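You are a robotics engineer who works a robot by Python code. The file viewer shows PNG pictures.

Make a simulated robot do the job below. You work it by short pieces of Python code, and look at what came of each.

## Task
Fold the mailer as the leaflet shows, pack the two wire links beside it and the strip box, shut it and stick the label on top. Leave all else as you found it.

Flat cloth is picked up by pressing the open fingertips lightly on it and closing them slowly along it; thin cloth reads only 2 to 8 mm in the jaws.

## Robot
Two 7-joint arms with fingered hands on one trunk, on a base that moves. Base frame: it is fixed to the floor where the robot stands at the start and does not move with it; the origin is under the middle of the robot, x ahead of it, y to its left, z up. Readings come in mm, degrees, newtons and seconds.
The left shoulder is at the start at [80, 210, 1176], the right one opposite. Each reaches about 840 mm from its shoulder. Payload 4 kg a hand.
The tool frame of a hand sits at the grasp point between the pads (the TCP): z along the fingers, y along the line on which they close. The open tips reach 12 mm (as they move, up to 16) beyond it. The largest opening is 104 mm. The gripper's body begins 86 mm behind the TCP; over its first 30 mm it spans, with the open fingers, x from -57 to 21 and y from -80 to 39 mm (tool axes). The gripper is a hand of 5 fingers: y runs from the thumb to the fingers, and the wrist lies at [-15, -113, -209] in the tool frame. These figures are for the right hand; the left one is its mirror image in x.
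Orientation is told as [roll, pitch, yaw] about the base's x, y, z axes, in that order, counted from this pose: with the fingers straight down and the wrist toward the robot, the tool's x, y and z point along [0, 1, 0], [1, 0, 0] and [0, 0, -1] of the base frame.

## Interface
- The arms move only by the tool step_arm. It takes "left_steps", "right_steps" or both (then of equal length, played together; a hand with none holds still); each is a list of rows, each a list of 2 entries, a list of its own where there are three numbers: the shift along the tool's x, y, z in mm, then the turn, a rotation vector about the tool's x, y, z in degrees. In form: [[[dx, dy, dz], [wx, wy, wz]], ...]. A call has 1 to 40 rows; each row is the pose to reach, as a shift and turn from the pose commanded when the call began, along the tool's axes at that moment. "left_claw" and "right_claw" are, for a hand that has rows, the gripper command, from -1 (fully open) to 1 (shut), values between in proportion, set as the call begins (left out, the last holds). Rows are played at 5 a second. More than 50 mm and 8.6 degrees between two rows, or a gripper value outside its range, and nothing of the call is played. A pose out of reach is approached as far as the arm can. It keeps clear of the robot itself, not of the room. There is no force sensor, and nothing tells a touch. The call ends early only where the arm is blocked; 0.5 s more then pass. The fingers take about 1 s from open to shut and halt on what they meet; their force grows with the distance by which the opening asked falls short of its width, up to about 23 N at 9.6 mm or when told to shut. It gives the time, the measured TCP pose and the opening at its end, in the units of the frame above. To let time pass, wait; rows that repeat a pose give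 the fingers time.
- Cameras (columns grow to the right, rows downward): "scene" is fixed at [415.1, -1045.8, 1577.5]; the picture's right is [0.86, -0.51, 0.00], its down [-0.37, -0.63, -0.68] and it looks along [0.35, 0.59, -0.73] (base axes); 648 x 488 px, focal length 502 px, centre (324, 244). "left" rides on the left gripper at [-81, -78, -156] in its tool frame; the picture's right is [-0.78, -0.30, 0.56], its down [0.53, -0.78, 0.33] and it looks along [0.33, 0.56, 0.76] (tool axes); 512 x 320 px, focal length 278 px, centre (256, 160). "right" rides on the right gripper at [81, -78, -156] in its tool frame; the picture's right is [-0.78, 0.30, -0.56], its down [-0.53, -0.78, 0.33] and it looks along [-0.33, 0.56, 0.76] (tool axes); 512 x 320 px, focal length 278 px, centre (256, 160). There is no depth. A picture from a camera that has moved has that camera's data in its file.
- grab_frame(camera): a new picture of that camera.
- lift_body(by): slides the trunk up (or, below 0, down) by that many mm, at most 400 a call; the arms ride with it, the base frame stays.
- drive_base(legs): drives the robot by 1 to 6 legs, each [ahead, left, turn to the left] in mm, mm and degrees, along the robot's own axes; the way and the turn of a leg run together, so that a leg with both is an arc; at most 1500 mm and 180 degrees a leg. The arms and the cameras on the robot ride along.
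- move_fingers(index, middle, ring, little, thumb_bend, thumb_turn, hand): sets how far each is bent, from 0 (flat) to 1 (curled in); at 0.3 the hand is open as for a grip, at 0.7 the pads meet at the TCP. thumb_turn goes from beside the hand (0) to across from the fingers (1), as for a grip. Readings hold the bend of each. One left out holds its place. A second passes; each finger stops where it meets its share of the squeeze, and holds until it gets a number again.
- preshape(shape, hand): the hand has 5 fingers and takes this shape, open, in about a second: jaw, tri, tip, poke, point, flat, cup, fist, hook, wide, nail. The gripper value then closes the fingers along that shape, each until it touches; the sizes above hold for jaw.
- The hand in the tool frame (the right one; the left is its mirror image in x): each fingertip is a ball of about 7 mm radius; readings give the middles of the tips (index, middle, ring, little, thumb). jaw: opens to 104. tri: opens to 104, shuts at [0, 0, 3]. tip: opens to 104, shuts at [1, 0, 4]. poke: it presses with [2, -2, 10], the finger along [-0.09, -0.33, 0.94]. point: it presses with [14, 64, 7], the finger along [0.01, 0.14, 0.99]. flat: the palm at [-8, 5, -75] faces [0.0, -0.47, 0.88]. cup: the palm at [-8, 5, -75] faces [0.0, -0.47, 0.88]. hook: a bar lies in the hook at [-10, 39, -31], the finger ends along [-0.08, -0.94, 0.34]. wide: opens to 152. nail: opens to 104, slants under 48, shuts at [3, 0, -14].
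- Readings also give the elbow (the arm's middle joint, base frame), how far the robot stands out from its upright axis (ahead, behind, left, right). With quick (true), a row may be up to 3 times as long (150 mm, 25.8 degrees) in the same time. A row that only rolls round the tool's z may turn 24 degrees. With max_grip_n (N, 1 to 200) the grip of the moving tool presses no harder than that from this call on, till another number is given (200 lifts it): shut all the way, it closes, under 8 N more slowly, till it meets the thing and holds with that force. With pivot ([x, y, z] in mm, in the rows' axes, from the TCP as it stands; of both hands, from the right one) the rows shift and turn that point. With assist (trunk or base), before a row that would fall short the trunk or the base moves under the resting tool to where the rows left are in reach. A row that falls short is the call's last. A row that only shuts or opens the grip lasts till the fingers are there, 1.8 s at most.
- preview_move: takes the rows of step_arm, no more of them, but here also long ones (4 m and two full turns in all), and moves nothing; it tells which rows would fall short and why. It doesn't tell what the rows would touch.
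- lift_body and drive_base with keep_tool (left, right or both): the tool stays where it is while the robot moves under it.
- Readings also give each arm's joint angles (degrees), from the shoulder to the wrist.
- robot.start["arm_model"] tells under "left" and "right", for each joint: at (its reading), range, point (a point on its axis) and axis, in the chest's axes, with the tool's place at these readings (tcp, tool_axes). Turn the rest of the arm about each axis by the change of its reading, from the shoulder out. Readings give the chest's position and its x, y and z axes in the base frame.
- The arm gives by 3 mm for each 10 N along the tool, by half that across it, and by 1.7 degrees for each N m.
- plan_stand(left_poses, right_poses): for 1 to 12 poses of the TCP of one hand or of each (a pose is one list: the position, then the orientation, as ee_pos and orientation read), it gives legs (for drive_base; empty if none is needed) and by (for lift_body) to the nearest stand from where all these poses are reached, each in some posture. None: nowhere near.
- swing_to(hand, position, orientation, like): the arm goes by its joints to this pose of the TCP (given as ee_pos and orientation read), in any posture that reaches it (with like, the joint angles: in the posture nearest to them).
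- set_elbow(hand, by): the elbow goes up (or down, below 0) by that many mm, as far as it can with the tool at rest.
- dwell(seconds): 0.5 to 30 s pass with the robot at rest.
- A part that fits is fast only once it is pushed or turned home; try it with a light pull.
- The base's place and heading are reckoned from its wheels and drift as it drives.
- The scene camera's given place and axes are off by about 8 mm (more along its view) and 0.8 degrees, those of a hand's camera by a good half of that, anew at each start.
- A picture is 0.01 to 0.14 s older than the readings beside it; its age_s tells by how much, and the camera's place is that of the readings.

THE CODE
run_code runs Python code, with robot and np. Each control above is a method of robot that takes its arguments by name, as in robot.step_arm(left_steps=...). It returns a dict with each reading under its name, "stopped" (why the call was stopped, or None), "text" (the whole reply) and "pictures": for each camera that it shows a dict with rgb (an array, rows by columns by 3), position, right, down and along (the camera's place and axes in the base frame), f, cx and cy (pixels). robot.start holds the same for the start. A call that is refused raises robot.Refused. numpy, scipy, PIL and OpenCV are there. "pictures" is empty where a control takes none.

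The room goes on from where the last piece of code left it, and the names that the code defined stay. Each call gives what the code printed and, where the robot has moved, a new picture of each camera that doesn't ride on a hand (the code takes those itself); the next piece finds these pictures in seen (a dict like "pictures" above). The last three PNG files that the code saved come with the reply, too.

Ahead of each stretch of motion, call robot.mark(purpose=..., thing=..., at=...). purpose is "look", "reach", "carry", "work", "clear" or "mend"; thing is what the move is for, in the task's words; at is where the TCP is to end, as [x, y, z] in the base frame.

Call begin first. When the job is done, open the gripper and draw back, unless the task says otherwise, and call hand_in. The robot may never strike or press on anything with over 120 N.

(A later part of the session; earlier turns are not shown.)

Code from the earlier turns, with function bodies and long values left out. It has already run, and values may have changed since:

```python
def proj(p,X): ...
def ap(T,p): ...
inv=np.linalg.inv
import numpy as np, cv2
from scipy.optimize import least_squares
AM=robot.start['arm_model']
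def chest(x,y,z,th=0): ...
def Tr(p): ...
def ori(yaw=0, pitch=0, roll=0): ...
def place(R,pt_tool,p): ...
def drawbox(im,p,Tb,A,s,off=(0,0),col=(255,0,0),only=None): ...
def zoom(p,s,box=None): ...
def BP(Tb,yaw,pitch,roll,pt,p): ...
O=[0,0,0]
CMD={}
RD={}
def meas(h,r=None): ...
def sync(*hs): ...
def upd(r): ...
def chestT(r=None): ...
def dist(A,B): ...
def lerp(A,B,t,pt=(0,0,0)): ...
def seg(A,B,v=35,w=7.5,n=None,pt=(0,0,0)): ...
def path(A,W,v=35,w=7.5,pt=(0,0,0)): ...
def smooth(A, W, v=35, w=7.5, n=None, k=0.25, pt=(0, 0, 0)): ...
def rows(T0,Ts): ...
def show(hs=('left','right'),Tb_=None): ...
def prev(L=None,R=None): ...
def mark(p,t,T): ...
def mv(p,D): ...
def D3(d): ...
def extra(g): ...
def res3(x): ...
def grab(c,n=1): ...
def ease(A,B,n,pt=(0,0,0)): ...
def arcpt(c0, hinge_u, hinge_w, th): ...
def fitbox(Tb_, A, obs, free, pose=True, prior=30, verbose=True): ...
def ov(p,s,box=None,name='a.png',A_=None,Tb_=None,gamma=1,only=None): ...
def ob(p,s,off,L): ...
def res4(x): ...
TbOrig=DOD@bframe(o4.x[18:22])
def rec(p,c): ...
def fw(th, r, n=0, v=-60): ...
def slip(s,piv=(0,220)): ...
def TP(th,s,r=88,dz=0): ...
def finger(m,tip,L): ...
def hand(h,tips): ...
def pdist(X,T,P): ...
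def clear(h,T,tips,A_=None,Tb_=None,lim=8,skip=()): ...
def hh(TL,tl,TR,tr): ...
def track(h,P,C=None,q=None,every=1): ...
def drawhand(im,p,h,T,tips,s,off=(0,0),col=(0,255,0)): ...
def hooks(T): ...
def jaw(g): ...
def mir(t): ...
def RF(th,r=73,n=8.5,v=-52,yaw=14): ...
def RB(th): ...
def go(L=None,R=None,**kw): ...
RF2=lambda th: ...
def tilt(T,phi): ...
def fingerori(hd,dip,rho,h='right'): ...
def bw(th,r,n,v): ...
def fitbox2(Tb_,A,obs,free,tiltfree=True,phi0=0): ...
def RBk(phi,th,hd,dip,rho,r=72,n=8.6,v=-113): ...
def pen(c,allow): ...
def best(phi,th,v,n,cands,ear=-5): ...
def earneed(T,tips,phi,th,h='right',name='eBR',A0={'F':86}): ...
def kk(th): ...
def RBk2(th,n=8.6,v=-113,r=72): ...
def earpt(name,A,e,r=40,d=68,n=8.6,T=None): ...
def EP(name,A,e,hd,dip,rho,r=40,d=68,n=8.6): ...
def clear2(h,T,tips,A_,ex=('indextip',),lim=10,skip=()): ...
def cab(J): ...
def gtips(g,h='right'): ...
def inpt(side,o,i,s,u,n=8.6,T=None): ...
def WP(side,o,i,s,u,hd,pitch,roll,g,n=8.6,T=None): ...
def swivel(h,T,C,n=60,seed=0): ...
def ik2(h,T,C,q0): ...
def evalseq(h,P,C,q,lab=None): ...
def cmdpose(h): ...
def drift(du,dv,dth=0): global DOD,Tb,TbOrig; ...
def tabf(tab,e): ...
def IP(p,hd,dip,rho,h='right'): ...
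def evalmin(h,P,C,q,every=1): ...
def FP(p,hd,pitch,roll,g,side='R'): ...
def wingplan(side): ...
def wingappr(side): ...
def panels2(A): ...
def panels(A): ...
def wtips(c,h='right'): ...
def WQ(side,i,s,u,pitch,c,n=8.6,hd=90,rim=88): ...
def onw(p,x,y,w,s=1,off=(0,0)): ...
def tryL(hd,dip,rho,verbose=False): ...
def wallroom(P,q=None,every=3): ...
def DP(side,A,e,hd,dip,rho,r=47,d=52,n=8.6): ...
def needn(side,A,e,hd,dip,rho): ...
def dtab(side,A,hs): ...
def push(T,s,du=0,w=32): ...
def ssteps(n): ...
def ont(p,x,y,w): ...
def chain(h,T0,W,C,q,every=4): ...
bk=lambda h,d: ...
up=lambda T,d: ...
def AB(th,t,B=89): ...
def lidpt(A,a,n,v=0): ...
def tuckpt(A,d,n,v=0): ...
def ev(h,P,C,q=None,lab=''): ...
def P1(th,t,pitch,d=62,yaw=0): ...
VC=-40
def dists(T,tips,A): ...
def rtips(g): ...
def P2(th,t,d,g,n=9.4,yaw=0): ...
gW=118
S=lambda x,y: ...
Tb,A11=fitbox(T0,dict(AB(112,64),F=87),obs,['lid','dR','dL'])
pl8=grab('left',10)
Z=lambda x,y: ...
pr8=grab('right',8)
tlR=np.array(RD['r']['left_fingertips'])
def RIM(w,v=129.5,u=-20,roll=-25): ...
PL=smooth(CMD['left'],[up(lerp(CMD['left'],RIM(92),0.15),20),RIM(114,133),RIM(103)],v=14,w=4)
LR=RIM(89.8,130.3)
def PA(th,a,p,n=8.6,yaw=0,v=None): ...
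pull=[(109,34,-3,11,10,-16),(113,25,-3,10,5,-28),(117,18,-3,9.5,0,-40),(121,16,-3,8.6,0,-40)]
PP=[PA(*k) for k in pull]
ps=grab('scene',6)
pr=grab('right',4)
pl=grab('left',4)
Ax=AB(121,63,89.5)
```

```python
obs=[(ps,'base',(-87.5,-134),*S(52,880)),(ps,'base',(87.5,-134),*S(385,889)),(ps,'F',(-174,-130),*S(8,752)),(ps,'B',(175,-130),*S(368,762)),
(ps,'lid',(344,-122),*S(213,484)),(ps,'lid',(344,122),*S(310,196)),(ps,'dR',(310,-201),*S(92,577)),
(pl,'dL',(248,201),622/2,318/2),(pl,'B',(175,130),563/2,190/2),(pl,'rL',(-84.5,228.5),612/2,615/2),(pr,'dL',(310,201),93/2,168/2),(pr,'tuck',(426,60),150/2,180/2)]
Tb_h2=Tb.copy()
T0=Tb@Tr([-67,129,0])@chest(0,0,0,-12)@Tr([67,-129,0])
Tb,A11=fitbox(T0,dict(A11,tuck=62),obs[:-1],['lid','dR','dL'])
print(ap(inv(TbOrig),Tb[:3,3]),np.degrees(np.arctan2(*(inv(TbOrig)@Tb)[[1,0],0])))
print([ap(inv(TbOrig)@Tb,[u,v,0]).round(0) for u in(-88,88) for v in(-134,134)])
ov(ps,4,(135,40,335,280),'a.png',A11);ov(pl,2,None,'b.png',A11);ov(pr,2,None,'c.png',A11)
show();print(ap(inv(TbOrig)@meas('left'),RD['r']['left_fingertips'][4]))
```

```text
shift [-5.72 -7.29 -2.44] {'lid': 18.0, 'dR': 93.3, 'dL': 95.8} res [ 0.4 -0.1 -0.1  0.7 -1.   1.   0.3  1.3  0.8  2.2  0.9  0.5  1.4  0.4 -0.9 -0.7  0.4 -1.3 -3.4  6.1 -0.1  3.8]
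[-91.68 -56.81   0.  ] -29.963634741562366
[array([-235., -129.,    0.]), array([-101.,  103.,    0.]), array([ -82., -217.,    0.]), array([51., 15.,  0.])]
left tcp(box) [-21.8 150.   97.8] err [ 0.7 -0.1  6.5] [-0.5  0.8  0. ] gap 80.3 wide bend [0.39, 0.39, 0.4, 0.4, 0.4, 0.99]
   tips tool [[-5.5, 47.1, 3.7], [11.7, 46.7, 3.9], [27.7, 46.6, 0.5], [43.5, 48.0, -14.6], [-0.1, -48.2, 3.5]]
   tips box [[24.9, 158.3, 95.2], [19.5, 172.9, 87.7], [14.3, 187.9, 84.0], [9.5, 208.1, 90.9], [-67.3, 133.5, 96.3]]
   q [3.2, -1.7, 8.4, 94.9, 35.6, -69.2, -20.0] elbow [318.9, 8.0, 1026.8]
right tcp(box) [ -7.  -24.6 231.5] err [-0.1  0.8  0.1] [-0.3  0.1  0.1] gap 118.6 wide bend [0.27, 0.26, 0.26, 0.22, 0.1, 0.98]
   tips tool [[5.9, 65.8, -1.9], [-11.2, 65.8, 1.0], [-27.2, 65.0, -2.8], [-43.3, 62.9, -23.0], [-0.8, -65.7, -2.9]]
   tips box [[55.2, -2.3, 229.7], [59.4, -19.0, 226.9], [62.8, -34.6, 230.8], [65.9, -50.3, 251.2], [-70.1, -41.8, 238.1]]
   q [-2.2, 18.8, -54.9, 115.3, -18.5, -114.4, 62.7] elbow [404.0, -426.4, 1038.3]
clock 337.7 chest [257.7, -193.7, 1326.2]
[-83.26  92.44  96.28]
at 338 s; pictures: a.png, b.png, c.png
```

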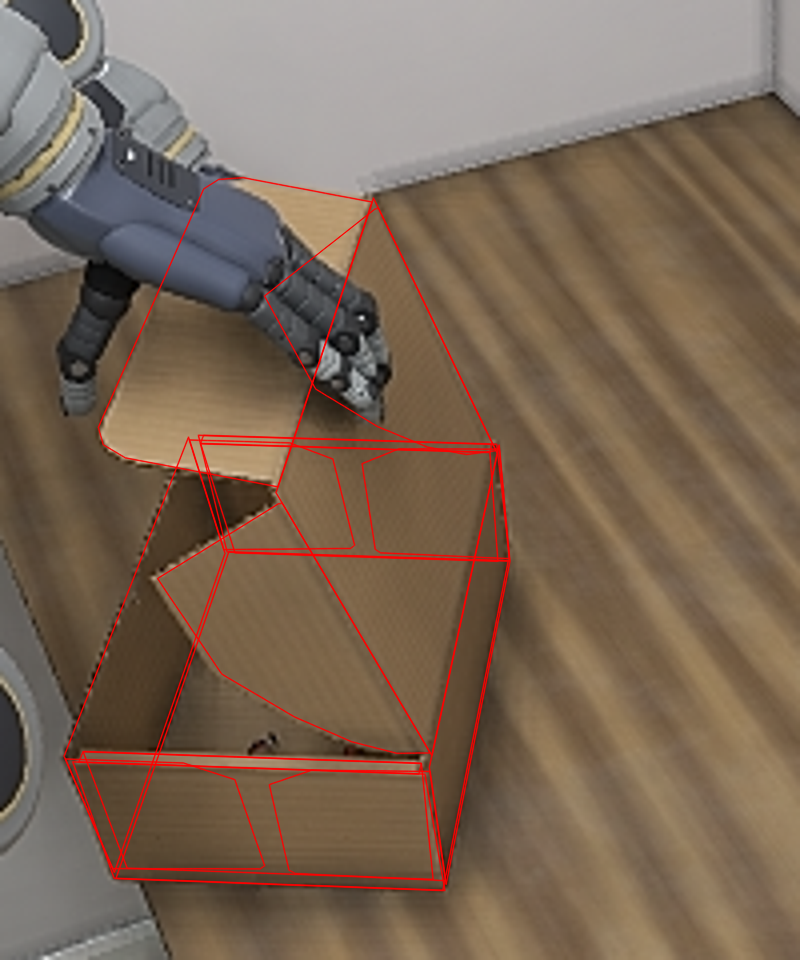

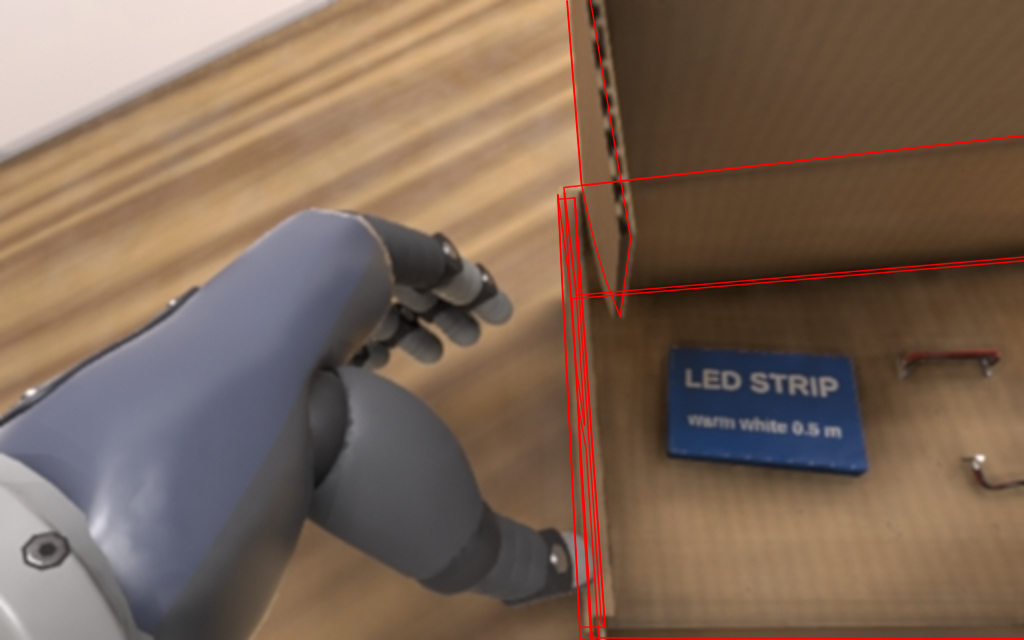

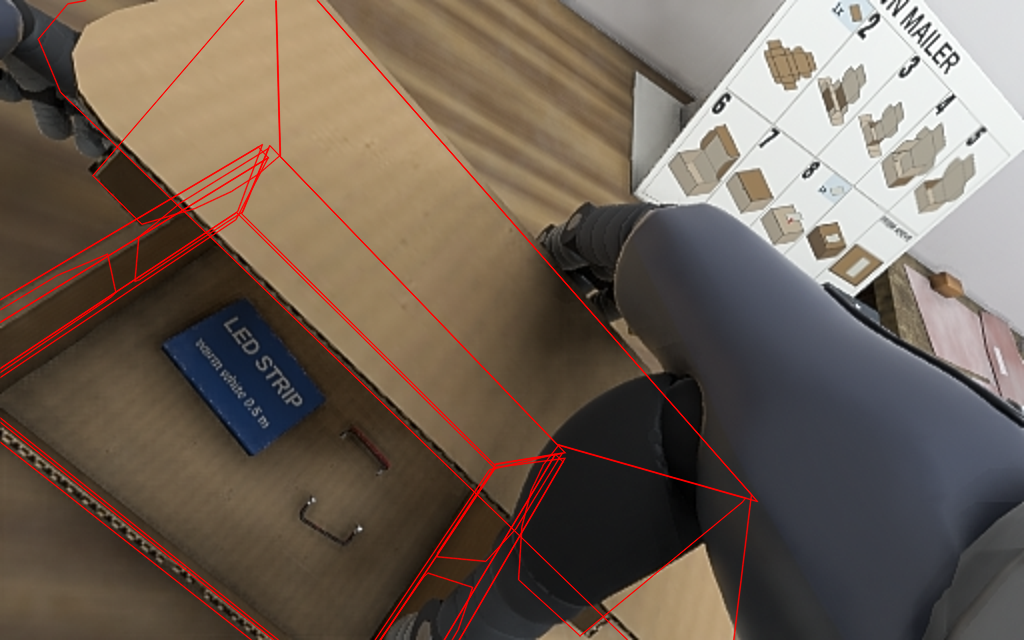

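```python
cor=ap(Tb,[-86.5,133,0])
def swing(a): return Tr(cor)@chest(0,0,0,a)@Tr(-cor)@Tb
def mirr(t): return (np.array(t)*[-1,1,1]).tolist()
tlB=mirr(rtips(30))
Cc=chestT();shL=ap(Cc,AM['left']['point'][1])
def boxclear(h,T,tips,A,T_,ex=()):
    C,Rr,N=hand(h,tips);m=~np.isin(N,ex);X=ap(T,C[m]);best=(1e9,)
    for n,(Tp,P) in panels(A).items():
        if n not in('B','lid','tuck','dL','oL','rL','dR','F'): continue
        d=pdist(X,T_@Tp,P)-Rr[m];i=np.argmin(d)
        if d[i]<best[0]: best=(round(float(d[i]),1),n,str(N[m][i]))
    return best
for a in(40,50,60):
    T_=swing(a);print('swing',a,ap(inv(TbOrig),T_[:3,3]).round(0))
    for vb in(50,75):
        res=[]
        for yaw in range(-110,-50,8):
            for pitch in range(5,56,10):
                for roll in range(-40,21,10):
                    T=BP(T_,yaw,pitch,roll,tlB[0],[97,vb,62])
                    wr=ap(T,[15,-113,-209]);dd=np.linalg.norm(wr-shL)
                    if dd>600: continue
                    c=boxclear('left',T,tlB,AB(82,62),T_,('indextip',))
                    if c[0]>1: res.append((round(dd),yaw,pitch,roll,c))
        print('  vb',vb,sorted(res)[:4])
```

```text
swing 40 [  8. -14.   0.]
  vb 50 []
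  vb 75 []
swing 50 [27.  6.  0.]
  vb 50 []
  vb 75 [(599, -86, 5, -20, (1.2, 'B', 'index'))]
swing 60 [41. 30.  0.]
  vb 50 [(583, -86, 5, -20, (1.2, 'B', 'index')), (592, -86, 15, -20, (1.2, 'B', 'index'))]
  vb 75 [(579, -86, 5, -20, (1.2, 'B', 'index')), (589, -86, 15, -20, (1.2, 'B', 'index'))]
at 338 s; pictures: none, as the robot has not moved
```

```python
TbS=swing(35);print(ap(inv(TbOrig),TbS[:3,3]).round(0))
Ar=AB(84,62,88.5);PnR=panels(Ar)
def hookpose(T_,yaw,pitch,roll,g,vb,wb=66,gapu=0.5):
    tips=np.array(mirr(rtips(g)));T=BP(T_,yaw,pitch,roll,tips[0],[100,vb,wb]);X=ap(inv(T_)@T,tips[:4])
    ok=(X[:,1]<126)&(X[:,2]<84);i=np.argmin(np.where(ok,X[:,0]-0.026*X[:,2],1e9))
    du=(89.3+0.026*X[i,2]+7.2+gapu)-X[i,0]
    return Tr(T_[:3,:3]@[du,0,0])@T,tips.tolist(),i,X[i]+[du,0,0]
out=[]
for g in(20,45,70):
  for vb in(75,85,95):
    res=[]
    for yaw in range(-70,1,10):
        for pitch in range(-20,41,10):
            for roll in range(-80,-19,10):
                T,tips,i,X=hookpose(TbS,yaw,pitch,roll,g,vb)
                wr=ap(T,[15,-113,-209]);dd=np.linalg.norm(wr-shL)
                if dd>572 or i>1: continue
                c=boxclear('left',T,tips,Ar,TbS,('indextip','middletip','ringtip','index','middle','ring'))
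                c2=boxclear('left',T,tips,Ar,TbS)
                low=(ap(T,hand('left',tips)[0])[:,2]-hand('left',tips)[1]).min()-780
                if c[0]>5 and c2[0]>-0.5 and low>8: res.append((round(dd),yaw,pitch,roll,int(i),c,round(low)))
    print(g,vb,len(res),sorted(res)[:3])
```

```text
[ -2. -23.   0.]
20 75 0 []
20 85 0 []
20 95 0 []
45 75 0 []
45 85 0 []
45 95 3 [(556, -60, 0, -20, 0, (6.9, 'dL', 'palm'), 51), (558, -60, -10, -20, 0, (6.6, 'lid', 'palm'), 51), (561, -60, 10, -20, 0, (5.2, 'dL', 'knuckle'), 46)]
70 75 0 []
70 85 3 [(557, -50, 0, -30, 0, (10.6, 'dL', 'knuckle'), 45), (559, -50, -10, -30, 0, (10.5, 'oL', 'thumbtip'), 45), (563, -50, 10, -30, 0, (9.9, 'oL', 'thumbtip'), 41)]
70 95 14 [(530, -40, 0, -30, 0, (11.4, 'oL', 'thumbtip'), 45), (534, -40, 10, -30, 0, (10.3, 'oL', 'thumbtip'), 41), (535, -40, -10, -30, 0, (10.8, 'oL', 'thumbtip'), 45)]
at 338 s; pictures: none, as the robot has not moved
```

```python
def PAv(th,a,p,n,yaw,v): return BP(Tb,yaw,p,0,rtips(gW)[1],lidpt(AB(th,62,89),a,n,v))
RL=[PAv(102,20,-2,13,13,-20),PAv(96,15,-1,16,10,-22),PAv(90,11,0,19,7,-24),PAv(86,9,1,20,5,-26)]
for k,T in zip((102,96,90,86),RL):
    print(ap(inv(Tb),T[:3,3]).round(0),[{k_:v for k_,v in dists(T,rtips(gW),AB(th,62,89)).items() if v[0]<14} for th in(k,92)],hh(LR,tlR.tolist(),T,rtips(gW)))
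prev(None,RL)
mark('mend','mailer',RL[-1])
go(None,RL)
show()
ps=grab('scene',6);pr=grab('right',4);pl=grab('left',4)
Ax=AB(86,62,89)
ov(ps,4,(135,30,335,280),'a.png',Ax);ov(pl,2,None,'b.png',Ax);ov(pr,2,None,'c.png',Ax)
```

```text
[  5. -24. 243.] [{'lid_f': (-4.8, 'index'), 'tuck_t': (9.1, 'thumb'), 'tuck_f': (-4.6, 'index')}, {'lid_f': (-3.8, 'littletip'), 'tuck_f': (-10.0, 'ring')}] (96, 'cam', 'cam')
[ 23. -23. 248.] [{'lid_f': (-2.9, 'index'), 'tuck_t': (9.7, 'thumb'), 'tuck_f': (-2.9, 'index')}, {'lid_f': (-8.5, 'middle'), 'tuck_f': (-8.8, 'middle')}] (100, 'cam', 'cam')
[ 42. -21. 250.] [{'lid_f': (-0.3, 'index'), 'tuck_t': (9.6, 'thumb'), 'tuck_f': (-0.3, 'index')}, {'lid_f': (4.9, 'index'), 'tuck_t': (3.9, 'thumb'), 'tuck_f': (4.9, 'index')}] (104, 'cam', 'cam')
[ 54. -21. 249.] [{'lid_f': (0.5, 'index'), 'tuck_t': (8.7, 'thumb'), 'tuck_f': (0.5, 'index')}, {'tuck_t': (-6.0, 'thumb')}] (106, 'cam', 'cam')
right every row is in reach
right fingertips at the last pose, as now bent (base frame): [[723.0, -290.0, 1033.0], [715.0, -305.0, 1031.0], [708.0, -319.0, 1034.0], [697.0, -331.0, 1054.0], [604.0, -233.0, 1030.0]]
left tcp(box) [-22.2 150.1  97.9] err [0.3 0.1 6.6] [-0.5  0.8  0. ] gap 79.9 wide bend [0.39, 0.39, 0.4, 0.4, 0.4, 0.99]
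   tips tool [[-5.5, 47.1, 3.7], [11.7, 46.7, 3.9], [27.7, 46.6, 0.5], [43.5, 48.0, -14.6], [-0.1, -48.2, 3.5]]
   tips box [[24.6, 158.5, 95.3], [19.2, 173.0, 87.8], [14.0, 188.1, 84.1], [9.1, 208.3, 91.0], [-67.6, 133.6, 96.4]]
   q [3.2, -1.6, 8.4, 94.7, 35.6, -69.1, -20.1] elbow [318.2, 6.8, 1029.0]
right tcp(box) [ 53.9 -21.2 249.1] err [-0.2 -0.4 -0.3] [-0.2  0.2  0.4] gap 118.1 wide bend [0.27, 0.26, 0.26, 0.22, 0.1, 0.97]
   tips tool [[6.5, 64.7, -1.2], [-11.2, 65.8, 1.0], [-27.2, 65.0, -2.8], [-43.3, 62.9, -23.0], [-0.8, -65.7, -2.9]]
   tips box [[117.7, -8.7, 251.2], [120.4, -26.2, 249.1], [121.1, -42.2, 252.9], [120.2, -58.4, 273.1], [-11.5, -28.1, 251.1]]
   q [-7.2, 22.7, -42.4, 110.5, -23.1, -114.2, 61.1] elbow [424.0, -414.9, 1046.3]
clock 339.0 chest [254.3, -194.7, 1328.0]
at 339 s; pictures: scene, a.png, b.png, c.png
```

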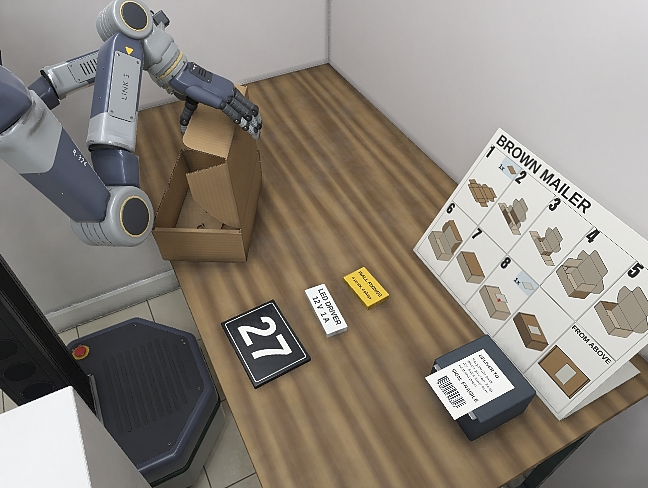

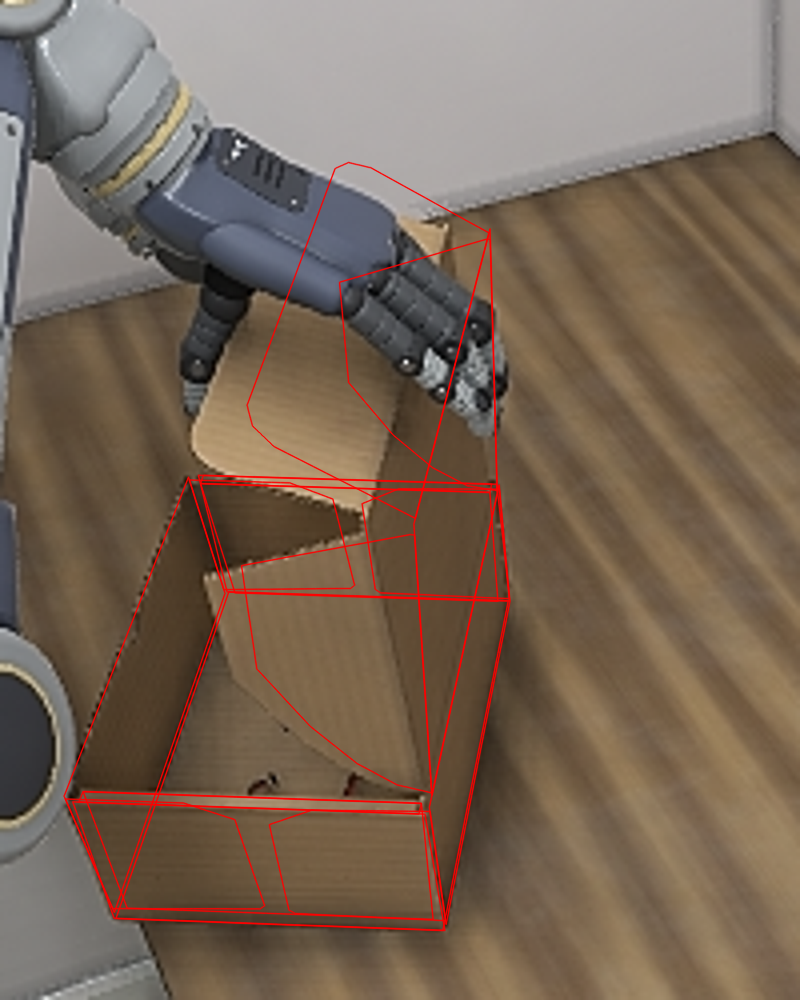

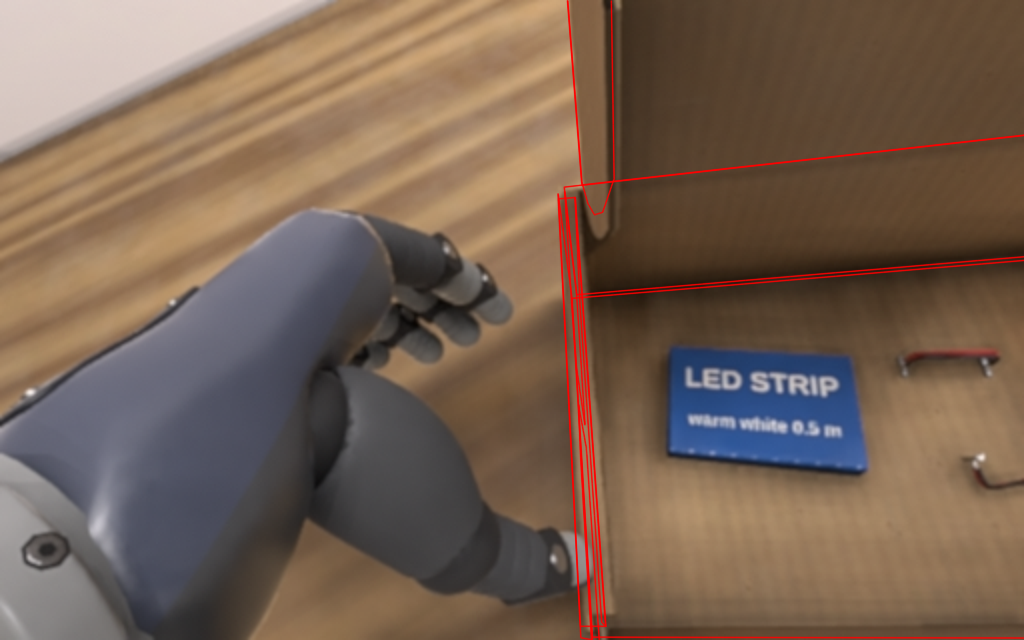

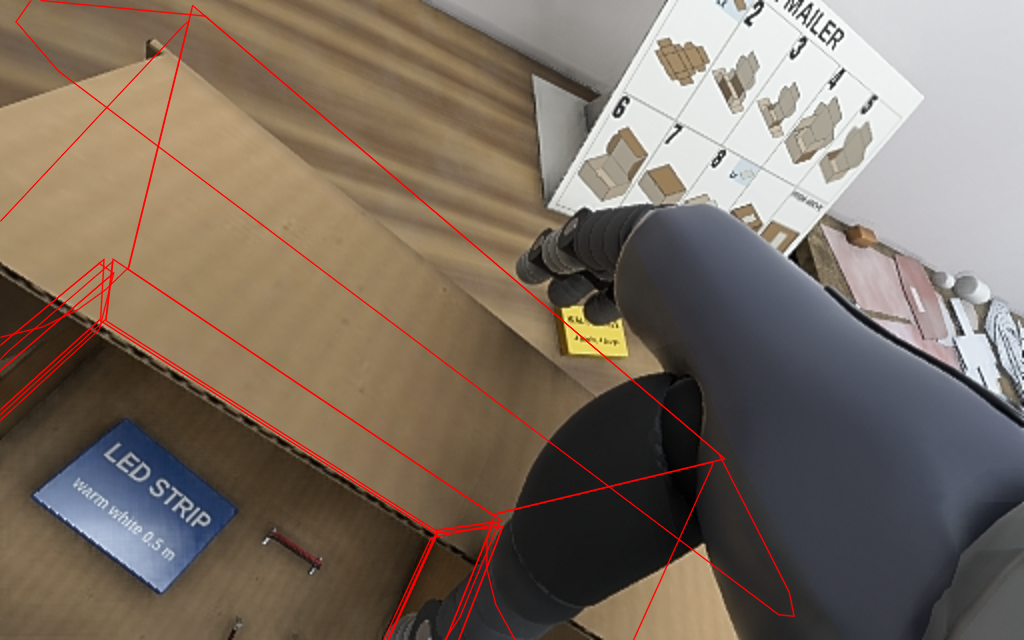

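```python
S2=lambda x,y:(135+x/4,30+y/4)
obs=[(ps,'lid',(344,-122),*S2(365,520)),(ps,'lid',(344,122),*S2(448,224)),(ps,'dR',(310,-201),*S2(206,574)),(ps,'tuck',(421,-111),*S2(196,450)),(pr,'lid',(344,122),155/2,42/2),(pr,'tuck',(426,0),240/2,405/2)]
_,A12=fitbox(Tb,dict(A11,lid=6,tuck=68),obs[:-1],['lid','tuck'],pose=False)
for t in(62,66,70,74):
    X=proj(pr,ap(Tb,np.array([tuckpt(dict(A12,tuck=t),82,0,v) for v in(20,0,-20)])))*2;print(t,X.round(0).tolist())
print({k:v for k,v in dists(meas('right'),RD['r']['right_fingertips'],A12).items() if v[0]<20})
ov(ps,4,(135,30,335,280),'a.png',A12,only=['lid','tuck','dR']);ov(pr,2,None,'c.png',A12,only=['lid','tuck','dR'])
```

```text
shift [0. 0. 0.] {'lid': 3.9, 'tuck': 66.3} res [ 0.5  0.6  0.7  0.9  1.1  1.1 -0.1 -0.  -7.8 -3.8]
62 [[357.0, 466.0], [437.0, 518.0], [510.0, 565.0]]
66 [[341.0, 479.0], [421.0, 530.0], [493.0, 575.0]]
70 [[327.0, 491.0], [405.0, 539.0], [476.0, 583.0]]
74 [[314.0, 500.0], [391.0, 547.0], [461.0, 589.0]]
{'lid_f': (17.2, 'index'), 'tuck_t': (-1.0, 'thumb'), 'tuck_f': (17.2, 'index')}
at 339 s; pictures: a.png, c.png
```

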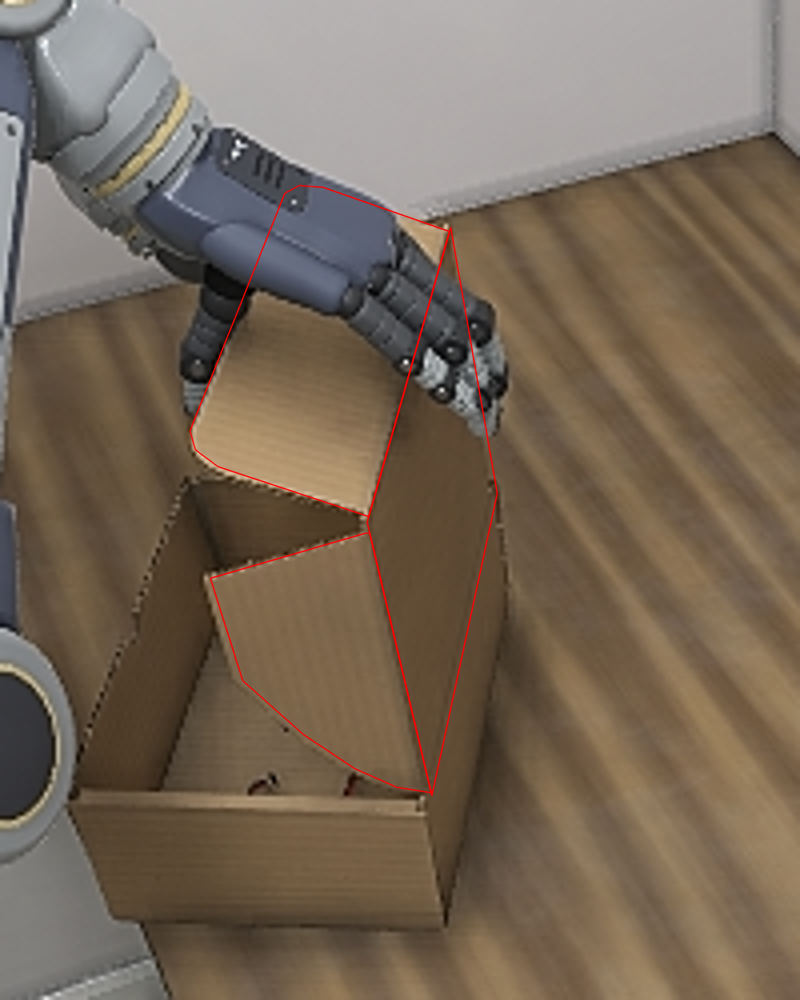

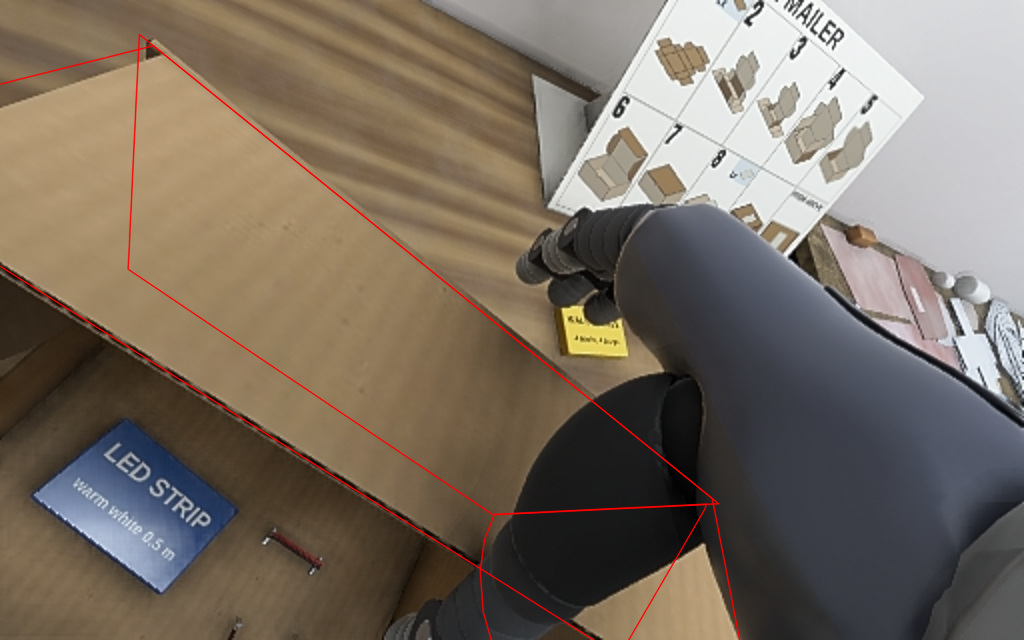

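```python
A12=AB(94,65,88.5);A12.update(dL=96,dR=93)
tr76=rtips(76)
def RP(T_,v=-144,w=62,yaw=14,u=62): return BP(T_,yaw,0,12,tr76[0],[u,v,w])
WR=[BP(Tb,7,2,0,O,[42,-40,290]),BP(Tb,14,2,6,O,[36,-165,285]),RP(Tb,-168,190,18),RP(Tb,-156,80,18),RP(Tb,-148,62,18)]
PR=smooth(CMD['right'],WR,v=36,w=6)
sw=35*ssteps(9)
thumbL=ap(CMD['left'],RD['r']['left_fingertips'][4]);thb=ap(inv(Tb),thumbL)
PRs=[RP(Tb,-144,62,18)]+[RP(swing(a),yaw=18-a*0.3) for a in sw]
PLs=[CMD['left']]+[Tr(ap(swing(a),thb+[0,-2.5*a/35,0]))@chest(0,0,0,a*0.8)@Tr(-thumbL)@CMD['left'] for a in sw]
tlR=np.array(RD['r']['left_fingertips'])
for i,T in enumerate(PR): print(i,ap(inv(Tb),T[:3,3]).round(0),clear('right',T,rtips(118 if i<5 else 76),A12,lim=14))
for a,T,TL in zip([0]+list(sw),PRs,PLs): print(round(a),clear('right',T,tr76,A12,swing(a),lim=10),clear('left',TL,tlR.tolist(),A12,swing(a),lim=4,skip=('eFL','iL')),hh(TL,tlR.tolist(),T,tr76)[0])
evalmin('right',PR+PRs,chestT(),np.array(RD['r']['right_joint angles']),3)
prev(PLs,PR+PRs)
```

```text
0 [ 46. -38. 277.] {'tuck': ('thumb', 7.5)}
1 [ 41. -69. 287.] {}
2 [  39. -103.  287.] {}
3 [  37. -137.  282.] {}
4 [  33. -165.  263.] {}
5 [  28. -178.  233.] {}
6 [  24. -183.  199.] {}
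7 [  22. -184.  165.] {}
8 [  22. -181.  131.] {}
9 [  22. -177.   97.] {}
10 [  22. -168.   64.] {'eBR': ('indextip', 9.4), 'oR': ('indextip', 6.4), 'rR': ('index', 10.2), 'iR': ('indextip', 12.9)}
0 {'eBR': ('indextip', 5.4), 'oR': ('indextip', 2.4), 'rR': ('index', 6.5), 'iR': ('indextip', 8.9)} {'oL': ('thumbtip', -8.8), 'rL': ('thumbtip', -8.7)} 223
3 {'eBR': ('indextip', 5.4), 'oR': ('indextip', 2.4), 'rR': ('index', 6.5), 'iR': ('indextip', 8.9)} {'oL': ('thumbtip', -9.0), 'rL': ('thumbtip', -8.9)} 221
6 {'eBR': ('indextip', 5.4), 'oR': ('indextip', 2.4), 'rR': ('index', 6.6), 'iR': ('indextip', 8.9)} {'oL': ('thumbtip', -9.3), 'rL': ('thumbtip', -9.0)} 219
10 {'eBR': ('indextip', 5.4), 'oR': ('indextip', 2.4), 'rR': ('index', 6.6), 'iR': ('indextip', 8.9)} {'oL': ('thumbtip', -9.2), 'rL': ('thumbtip', -9.1)} 216
15 {'eBR': ('indextip', 5.4), 'oR': ('indextip', 2.4), 'rR': ('index', 6.7), 'iR': ('indextip', 8.9)} {'oL': ('thumbtip', -8.9), 'rL': ('thumbtip', -9.1)} 212
20 {'eBR': ('indextip', 5.4), 'oR': ('indextip', 2.4), 'rR': ('index', 6.7), 'iR': ('indextip', 8.9)} {'oL': ('thumbtip', -8.6), 'rL': ('thumbtip', -9.1)} 209
25 {'eBR': ('indextip', 5.4), 'oR': ('indextip', 2.4), 'rR': ('index', 6.7), 'iR': ('indextip', 8.9)} {'oL': ('thumbtip', -8.2), 'rL': ('thumbtip', -9.1)} 206
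29 {'eBR': ('indextip', 5.4), 'oR': ('indextip', 2.4), 'rR': ('index', 6.8), 'iR': ('indextip', 8.9)} {'oL': ('thumbtip', -7.9), 'rL': ('thumbtip', -9.1)} 203
32 {'eBR': ('indextip', 5.4), 'oR': ('indextip', 2.4), 'rR': ('index', 6.8), 'iR': ('indextip', 8.9)} {'oL': ('thumbtip', -7.7), 'rL': ('thumbtip', -9.1)} 200
35 {'eBR': ('indextip', 5.4), 'oR': ('indextip', 2.4), 'rR': ('index', 6.8), 'iR': ('indextip', 8.9)} {'oL': ('thumbtip', -7.5), 'rL': ('thumbtip', -9.1)} 198
   0 e 0 [ -25.   20.  -21.  116.  -32. -115.   50.] elb [ 399. -385. 1040.] wr [ 532. -234. 1263.] room 209
   3 e 0 [ -24.   -2.   -6.  140.  -25. -105.   34.] elb [ 292. -420. 1029.] wr [ 460. -339. 1265.] room 145
   6 e 0 [-16. -34.   6. 138.  -3. -66.  29.] elb [ 139. -447. 1090.] wr [ 422. -404. 1181.] room 155
   9 e 0 [-15. -37.   4. 119.  -5. -44.  31.] elb [ 127. -447. 1100.] wr [ 424. -403. 1079.] room 161
   12 e 0 [-16. -31.   4. 110.  -4. -41.  30.] elb [ 151. -444. 1081.] wr [ 446. -398. 1046.] room 151
   15 e 0 [-22. -16.  16. 102.  11. -48.   9.] elb [ 220. -436. 1046.] wr [ 520. -419. 1046.] room 138
   18 e 0 [-21.   1.  21.  89.  18. -55. -10.] elb [ 304. -406. 1028.] wr [ 604. -424. 1046.] room 159
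   20 e 0 [-19.   8.  21.  82.  19. -56. -16.] elb [ 340. -395. 1029.] wr [ 640. -420. 1046.] room 176
left every row is in reach
left fingertips at the last pose, as now bent (base frame): [[741.0, -44.0, 869.0], [738.0, -29.0, 862.0], [734.0, -12.0, 859.0], [731.0, 7.0, 866.0], [647.0, -59.0, 869.0]]
right every row is in reach
right fingertips at the last pose, as now bent (base frame): [[806.0, -328.0, 847.0], [810.0, -344.0, 842.0], [812.0, -360.0, 842.0], [813.0, -380.0, 858.0], [678.0, -356.0, 847.0]]
at 339 s; pictures: scene
```

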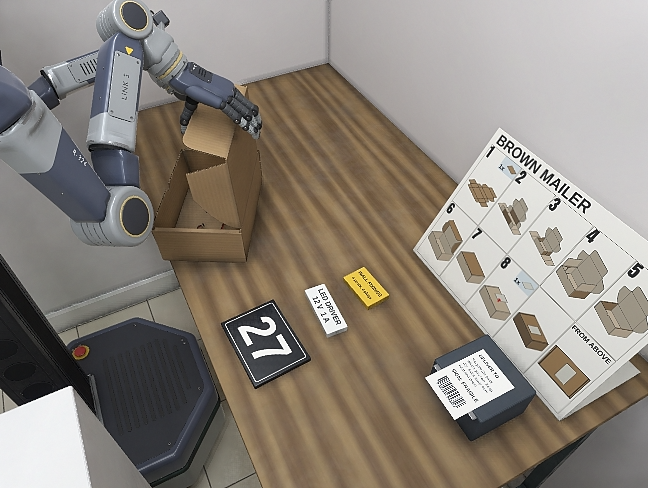

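```python
mark('mend','mailer',PRs[-1])
go(None,PR[:5])
go([CMD['left']]*len(PR[5:])+PLs,PR[5:]+PRs,rc=0.0)
Tb=swing(35)
show()
ps=grab('scene',6);pr=grab('right',4);pl=grab('left',4)
ov(ps,4,(140,20,340,270),'a.png',A12);ov(pl,2,None,'b.png',A12);ov(pr,2,None,'c.png',A12)
```

```text
left tcp(box) [-21.7 142.1  91.8] err [-0.8  0.2  0.5] [-0.  0.  0.] gap 80.1 wide bend [0.39, 0.39, 0.4, 0.4, 0.4, 0.98]
   tips tool [[-5.5, 47.1, 3.7], [11.7, 46.7, 3.9], [27.7, 46.6, 0.5], [43.5, 48.0, -14.6], [-0.1, -48.1, 3.3]]
   tips box [[25.8, 144.7, 89.9], [22.3, 159.8, 82.5], [19.1, 175.4, 78.8], [16.6, 196.0, 85.8], [-68.6, 131.4, 89.7]]
   q [4.2, -12.7, 3.3, 102.3, 19.1, -50.2, 10.8] elbow [262.1, 7.7, 1041.1]
right tcp(box) [  19.  -155.9   65.1] err [0.3 0.5 0.6] [-0.3  0.2  0.3] gap 76.1 wide bend [0.41, 0.41, 0.4, 0.41, 0.42, 0.99]
   tips tool [[6.6, 45.4, 3.8], [-10.9, 44.7, 4.0], [-27.5, 46.1, 1.5], [-42.3, 47.2, -13.5], [0.5, -45.9, 3.8]]
   tips box [[63.0, -142.6, 62.6], [64.6, -159.6, 58.8], [68.3, -176.1, 57.9], [71.8, -193.3, 69.6], [-26.6, -160.9, 61.6]]
   q [-14.6, 7.5, 14.7, 82.9, 18.4, -56.9, -15.0] elbow [339.0, -398.0, 1026.3]
clock 344.4 chest [256.2, -192.9, 1327.2]
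at 345 s; pictures: scene, a.png, b.png, c.png
```

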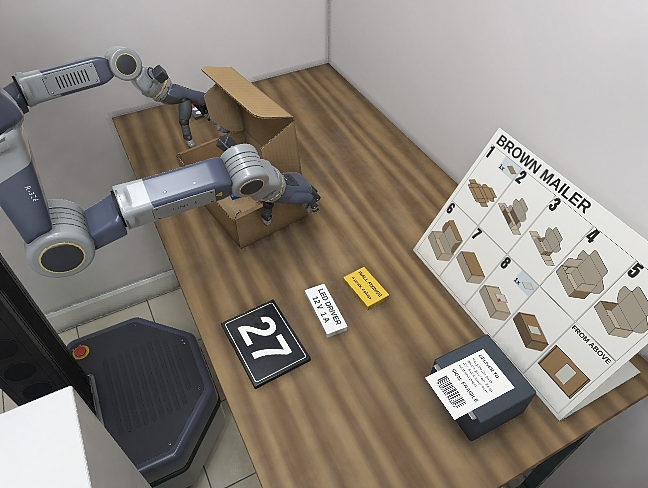

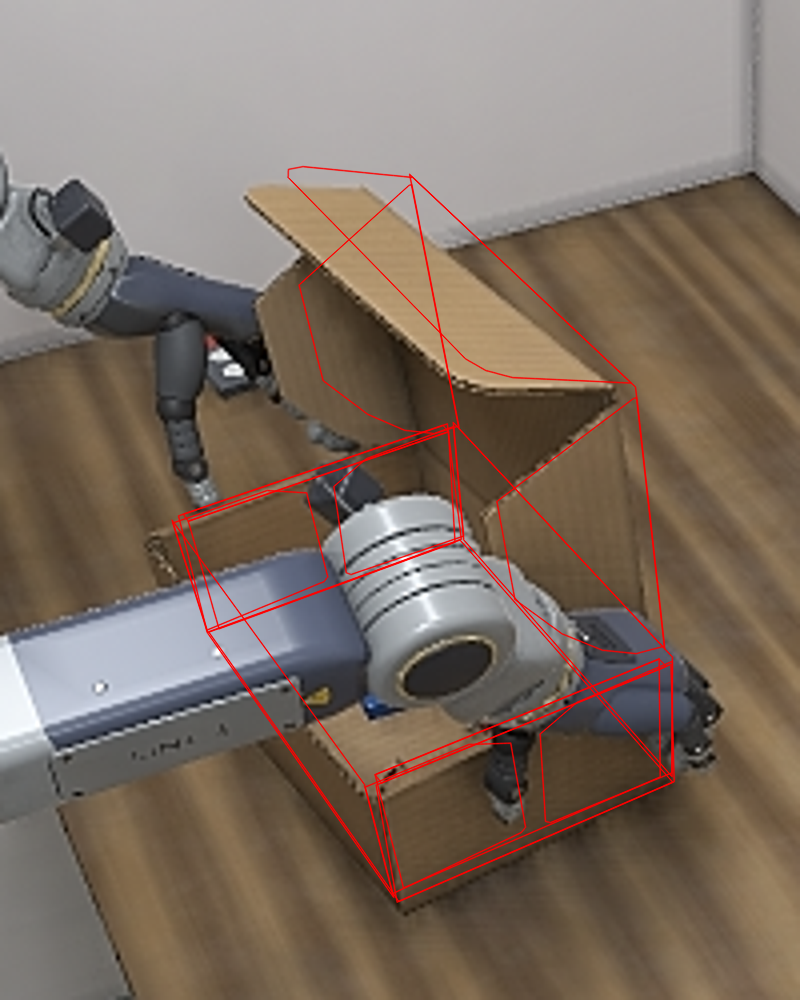

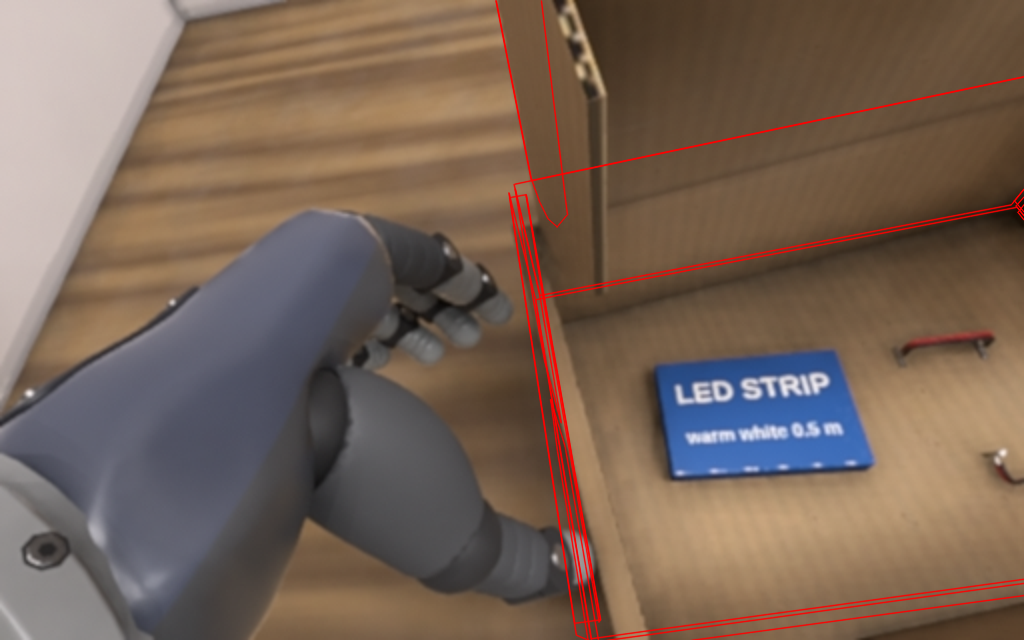

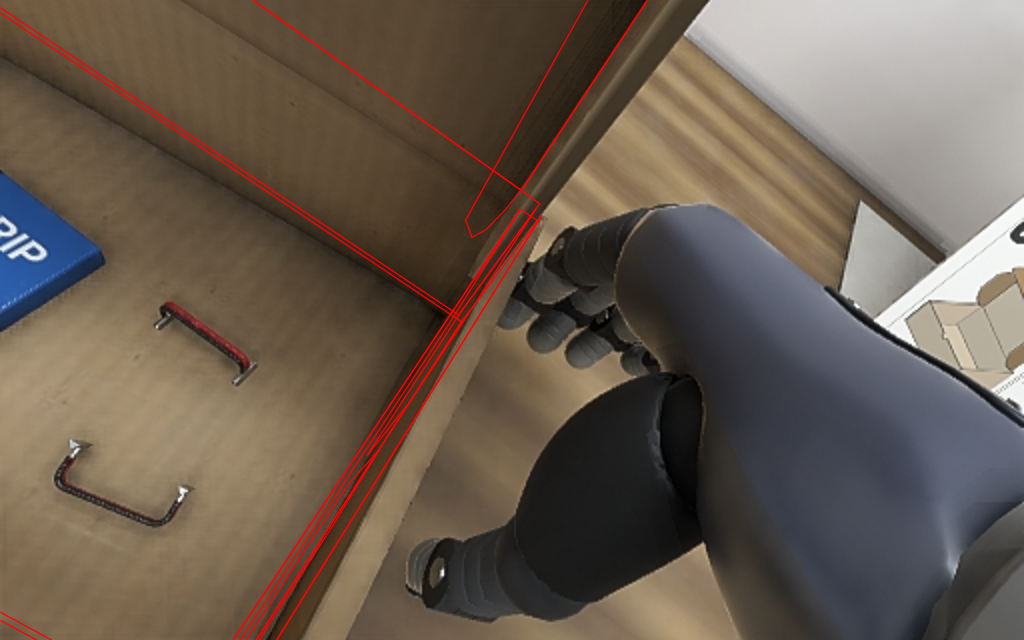

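```python
S3=lambda x,y:(140+x/4,20+y/4)
obs=[(ps,'base',(-87.5,-134),*S3(402,912)),(ps,'F',(-174,-130),*S3(378,796)),(ps,'F',(-174,130),*S3(149,540)),(ps,'lid',(344,-122),*S3(614,386)),(ps,'lid',(344,122),*S3(367,188)),(ps,'dR',(310,-201),*S3(483,514)),(ps,'tuck',(421,111),*S3(247,195)),
(pl,'B',(175,122),540/2,226/2),(pl,'dL',(310,201),598/2,97/2),(pl,'dL',(248,201),600/2,290/2),(pr,'oR',(87.5,-221),545/2,218/2)]
Tb,A12=fitbox(Tb@chest(-15,-5,0,3),A12,obs,['lid','tuck','dL','dR'])
print(ap(inv(TbOrig),Tb[:3,3]),np.degrees(np.arctan2(*(inv(TbOrig)@Tb)[[1,0],0])),ap(inv(Tb),chestT()[:3,3]))
ov(ps,4,(140,20,340,270),'a.png',A12);ov(pl,2,None,'b.png',A12);ov(pr,2,None,'c.png',A12)
show()
```

```text
shift [ 3.62 -2.4   1.42] {'lid': 7.8, 'tuck': 64.5, 'dL': 93.7, 'dR': 97.8} res [ 1.5  1.9 -0.9  1.4 -0.5  1.4  1.7  2.3 -0.4  0.6  0.4 -0.3 -0.3 -0.  -0.3 -5.5 -0.1  0.1  0.2 -0.2 -2.3  0.1]
[-12.93 -31.45   0.  ] 9.45687284359198 [-449.12   50.88  547.2 ]
left tcp(box) [  1.1 149.6  91.8] err [-0.8  0.3  0.5] [-0.  0.  0.] gap 80.1 wide bend [0.39, 0.39, 0.4, 0.4, 0.4, 0.98]
   tips tool [[-5.5, 47.1, 3.7], [11.7, 46.7, 3.9], [27.7, 46.6, 0.5], [43.5, 48.0, -14.6], [-0.1, -48.1, 3.3]]
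   tips box [[48.6, 148.6, 89.9], [46.3, 163.9, 82.5], [44.3, 179.7, 78.8], [43.4, 200.5, 85.8], [-46.5, 142.6, 89.7]]
   q [4.2, -12.7, 3.3, 102.3, 19.1, -50.2, 10.8] elbow [262.1, 7.7, 1041.1]
right tcp(box) [  18.7 -150.6   65.1] err [0.3 0.5 0.6] [-0.3  0.2  0.3] gap 76.1 wide bend [0.41, 0.41, 0.4, 0.41, 0.42, 0.99]
   tips tool [[6.6, 45.4, 3.8], [-10.9, 44.7, 4.0], [-27.5, 46.1, 1.5], [-42.3, 47.2, -13.5], [0.5, -45.9, 3.8]]
   tips box [[63.6, -140.7, 62.6], [63.9, -157.8, 58.8], [66.3, -174.5, 57.9], [68.5, -191.9, 69.6], [-27.2, -152.0, 61.6]]
   q [-14.6, 7.5, 14.7, 82.9, 18.4, -56.9, -15.0] elbow [339.0, -398.0, 1026.3]
clock 344.4 chest [256.2, -192.9, 1327.2]
at 345 s; pictures: a.png, b.png, c.png
```

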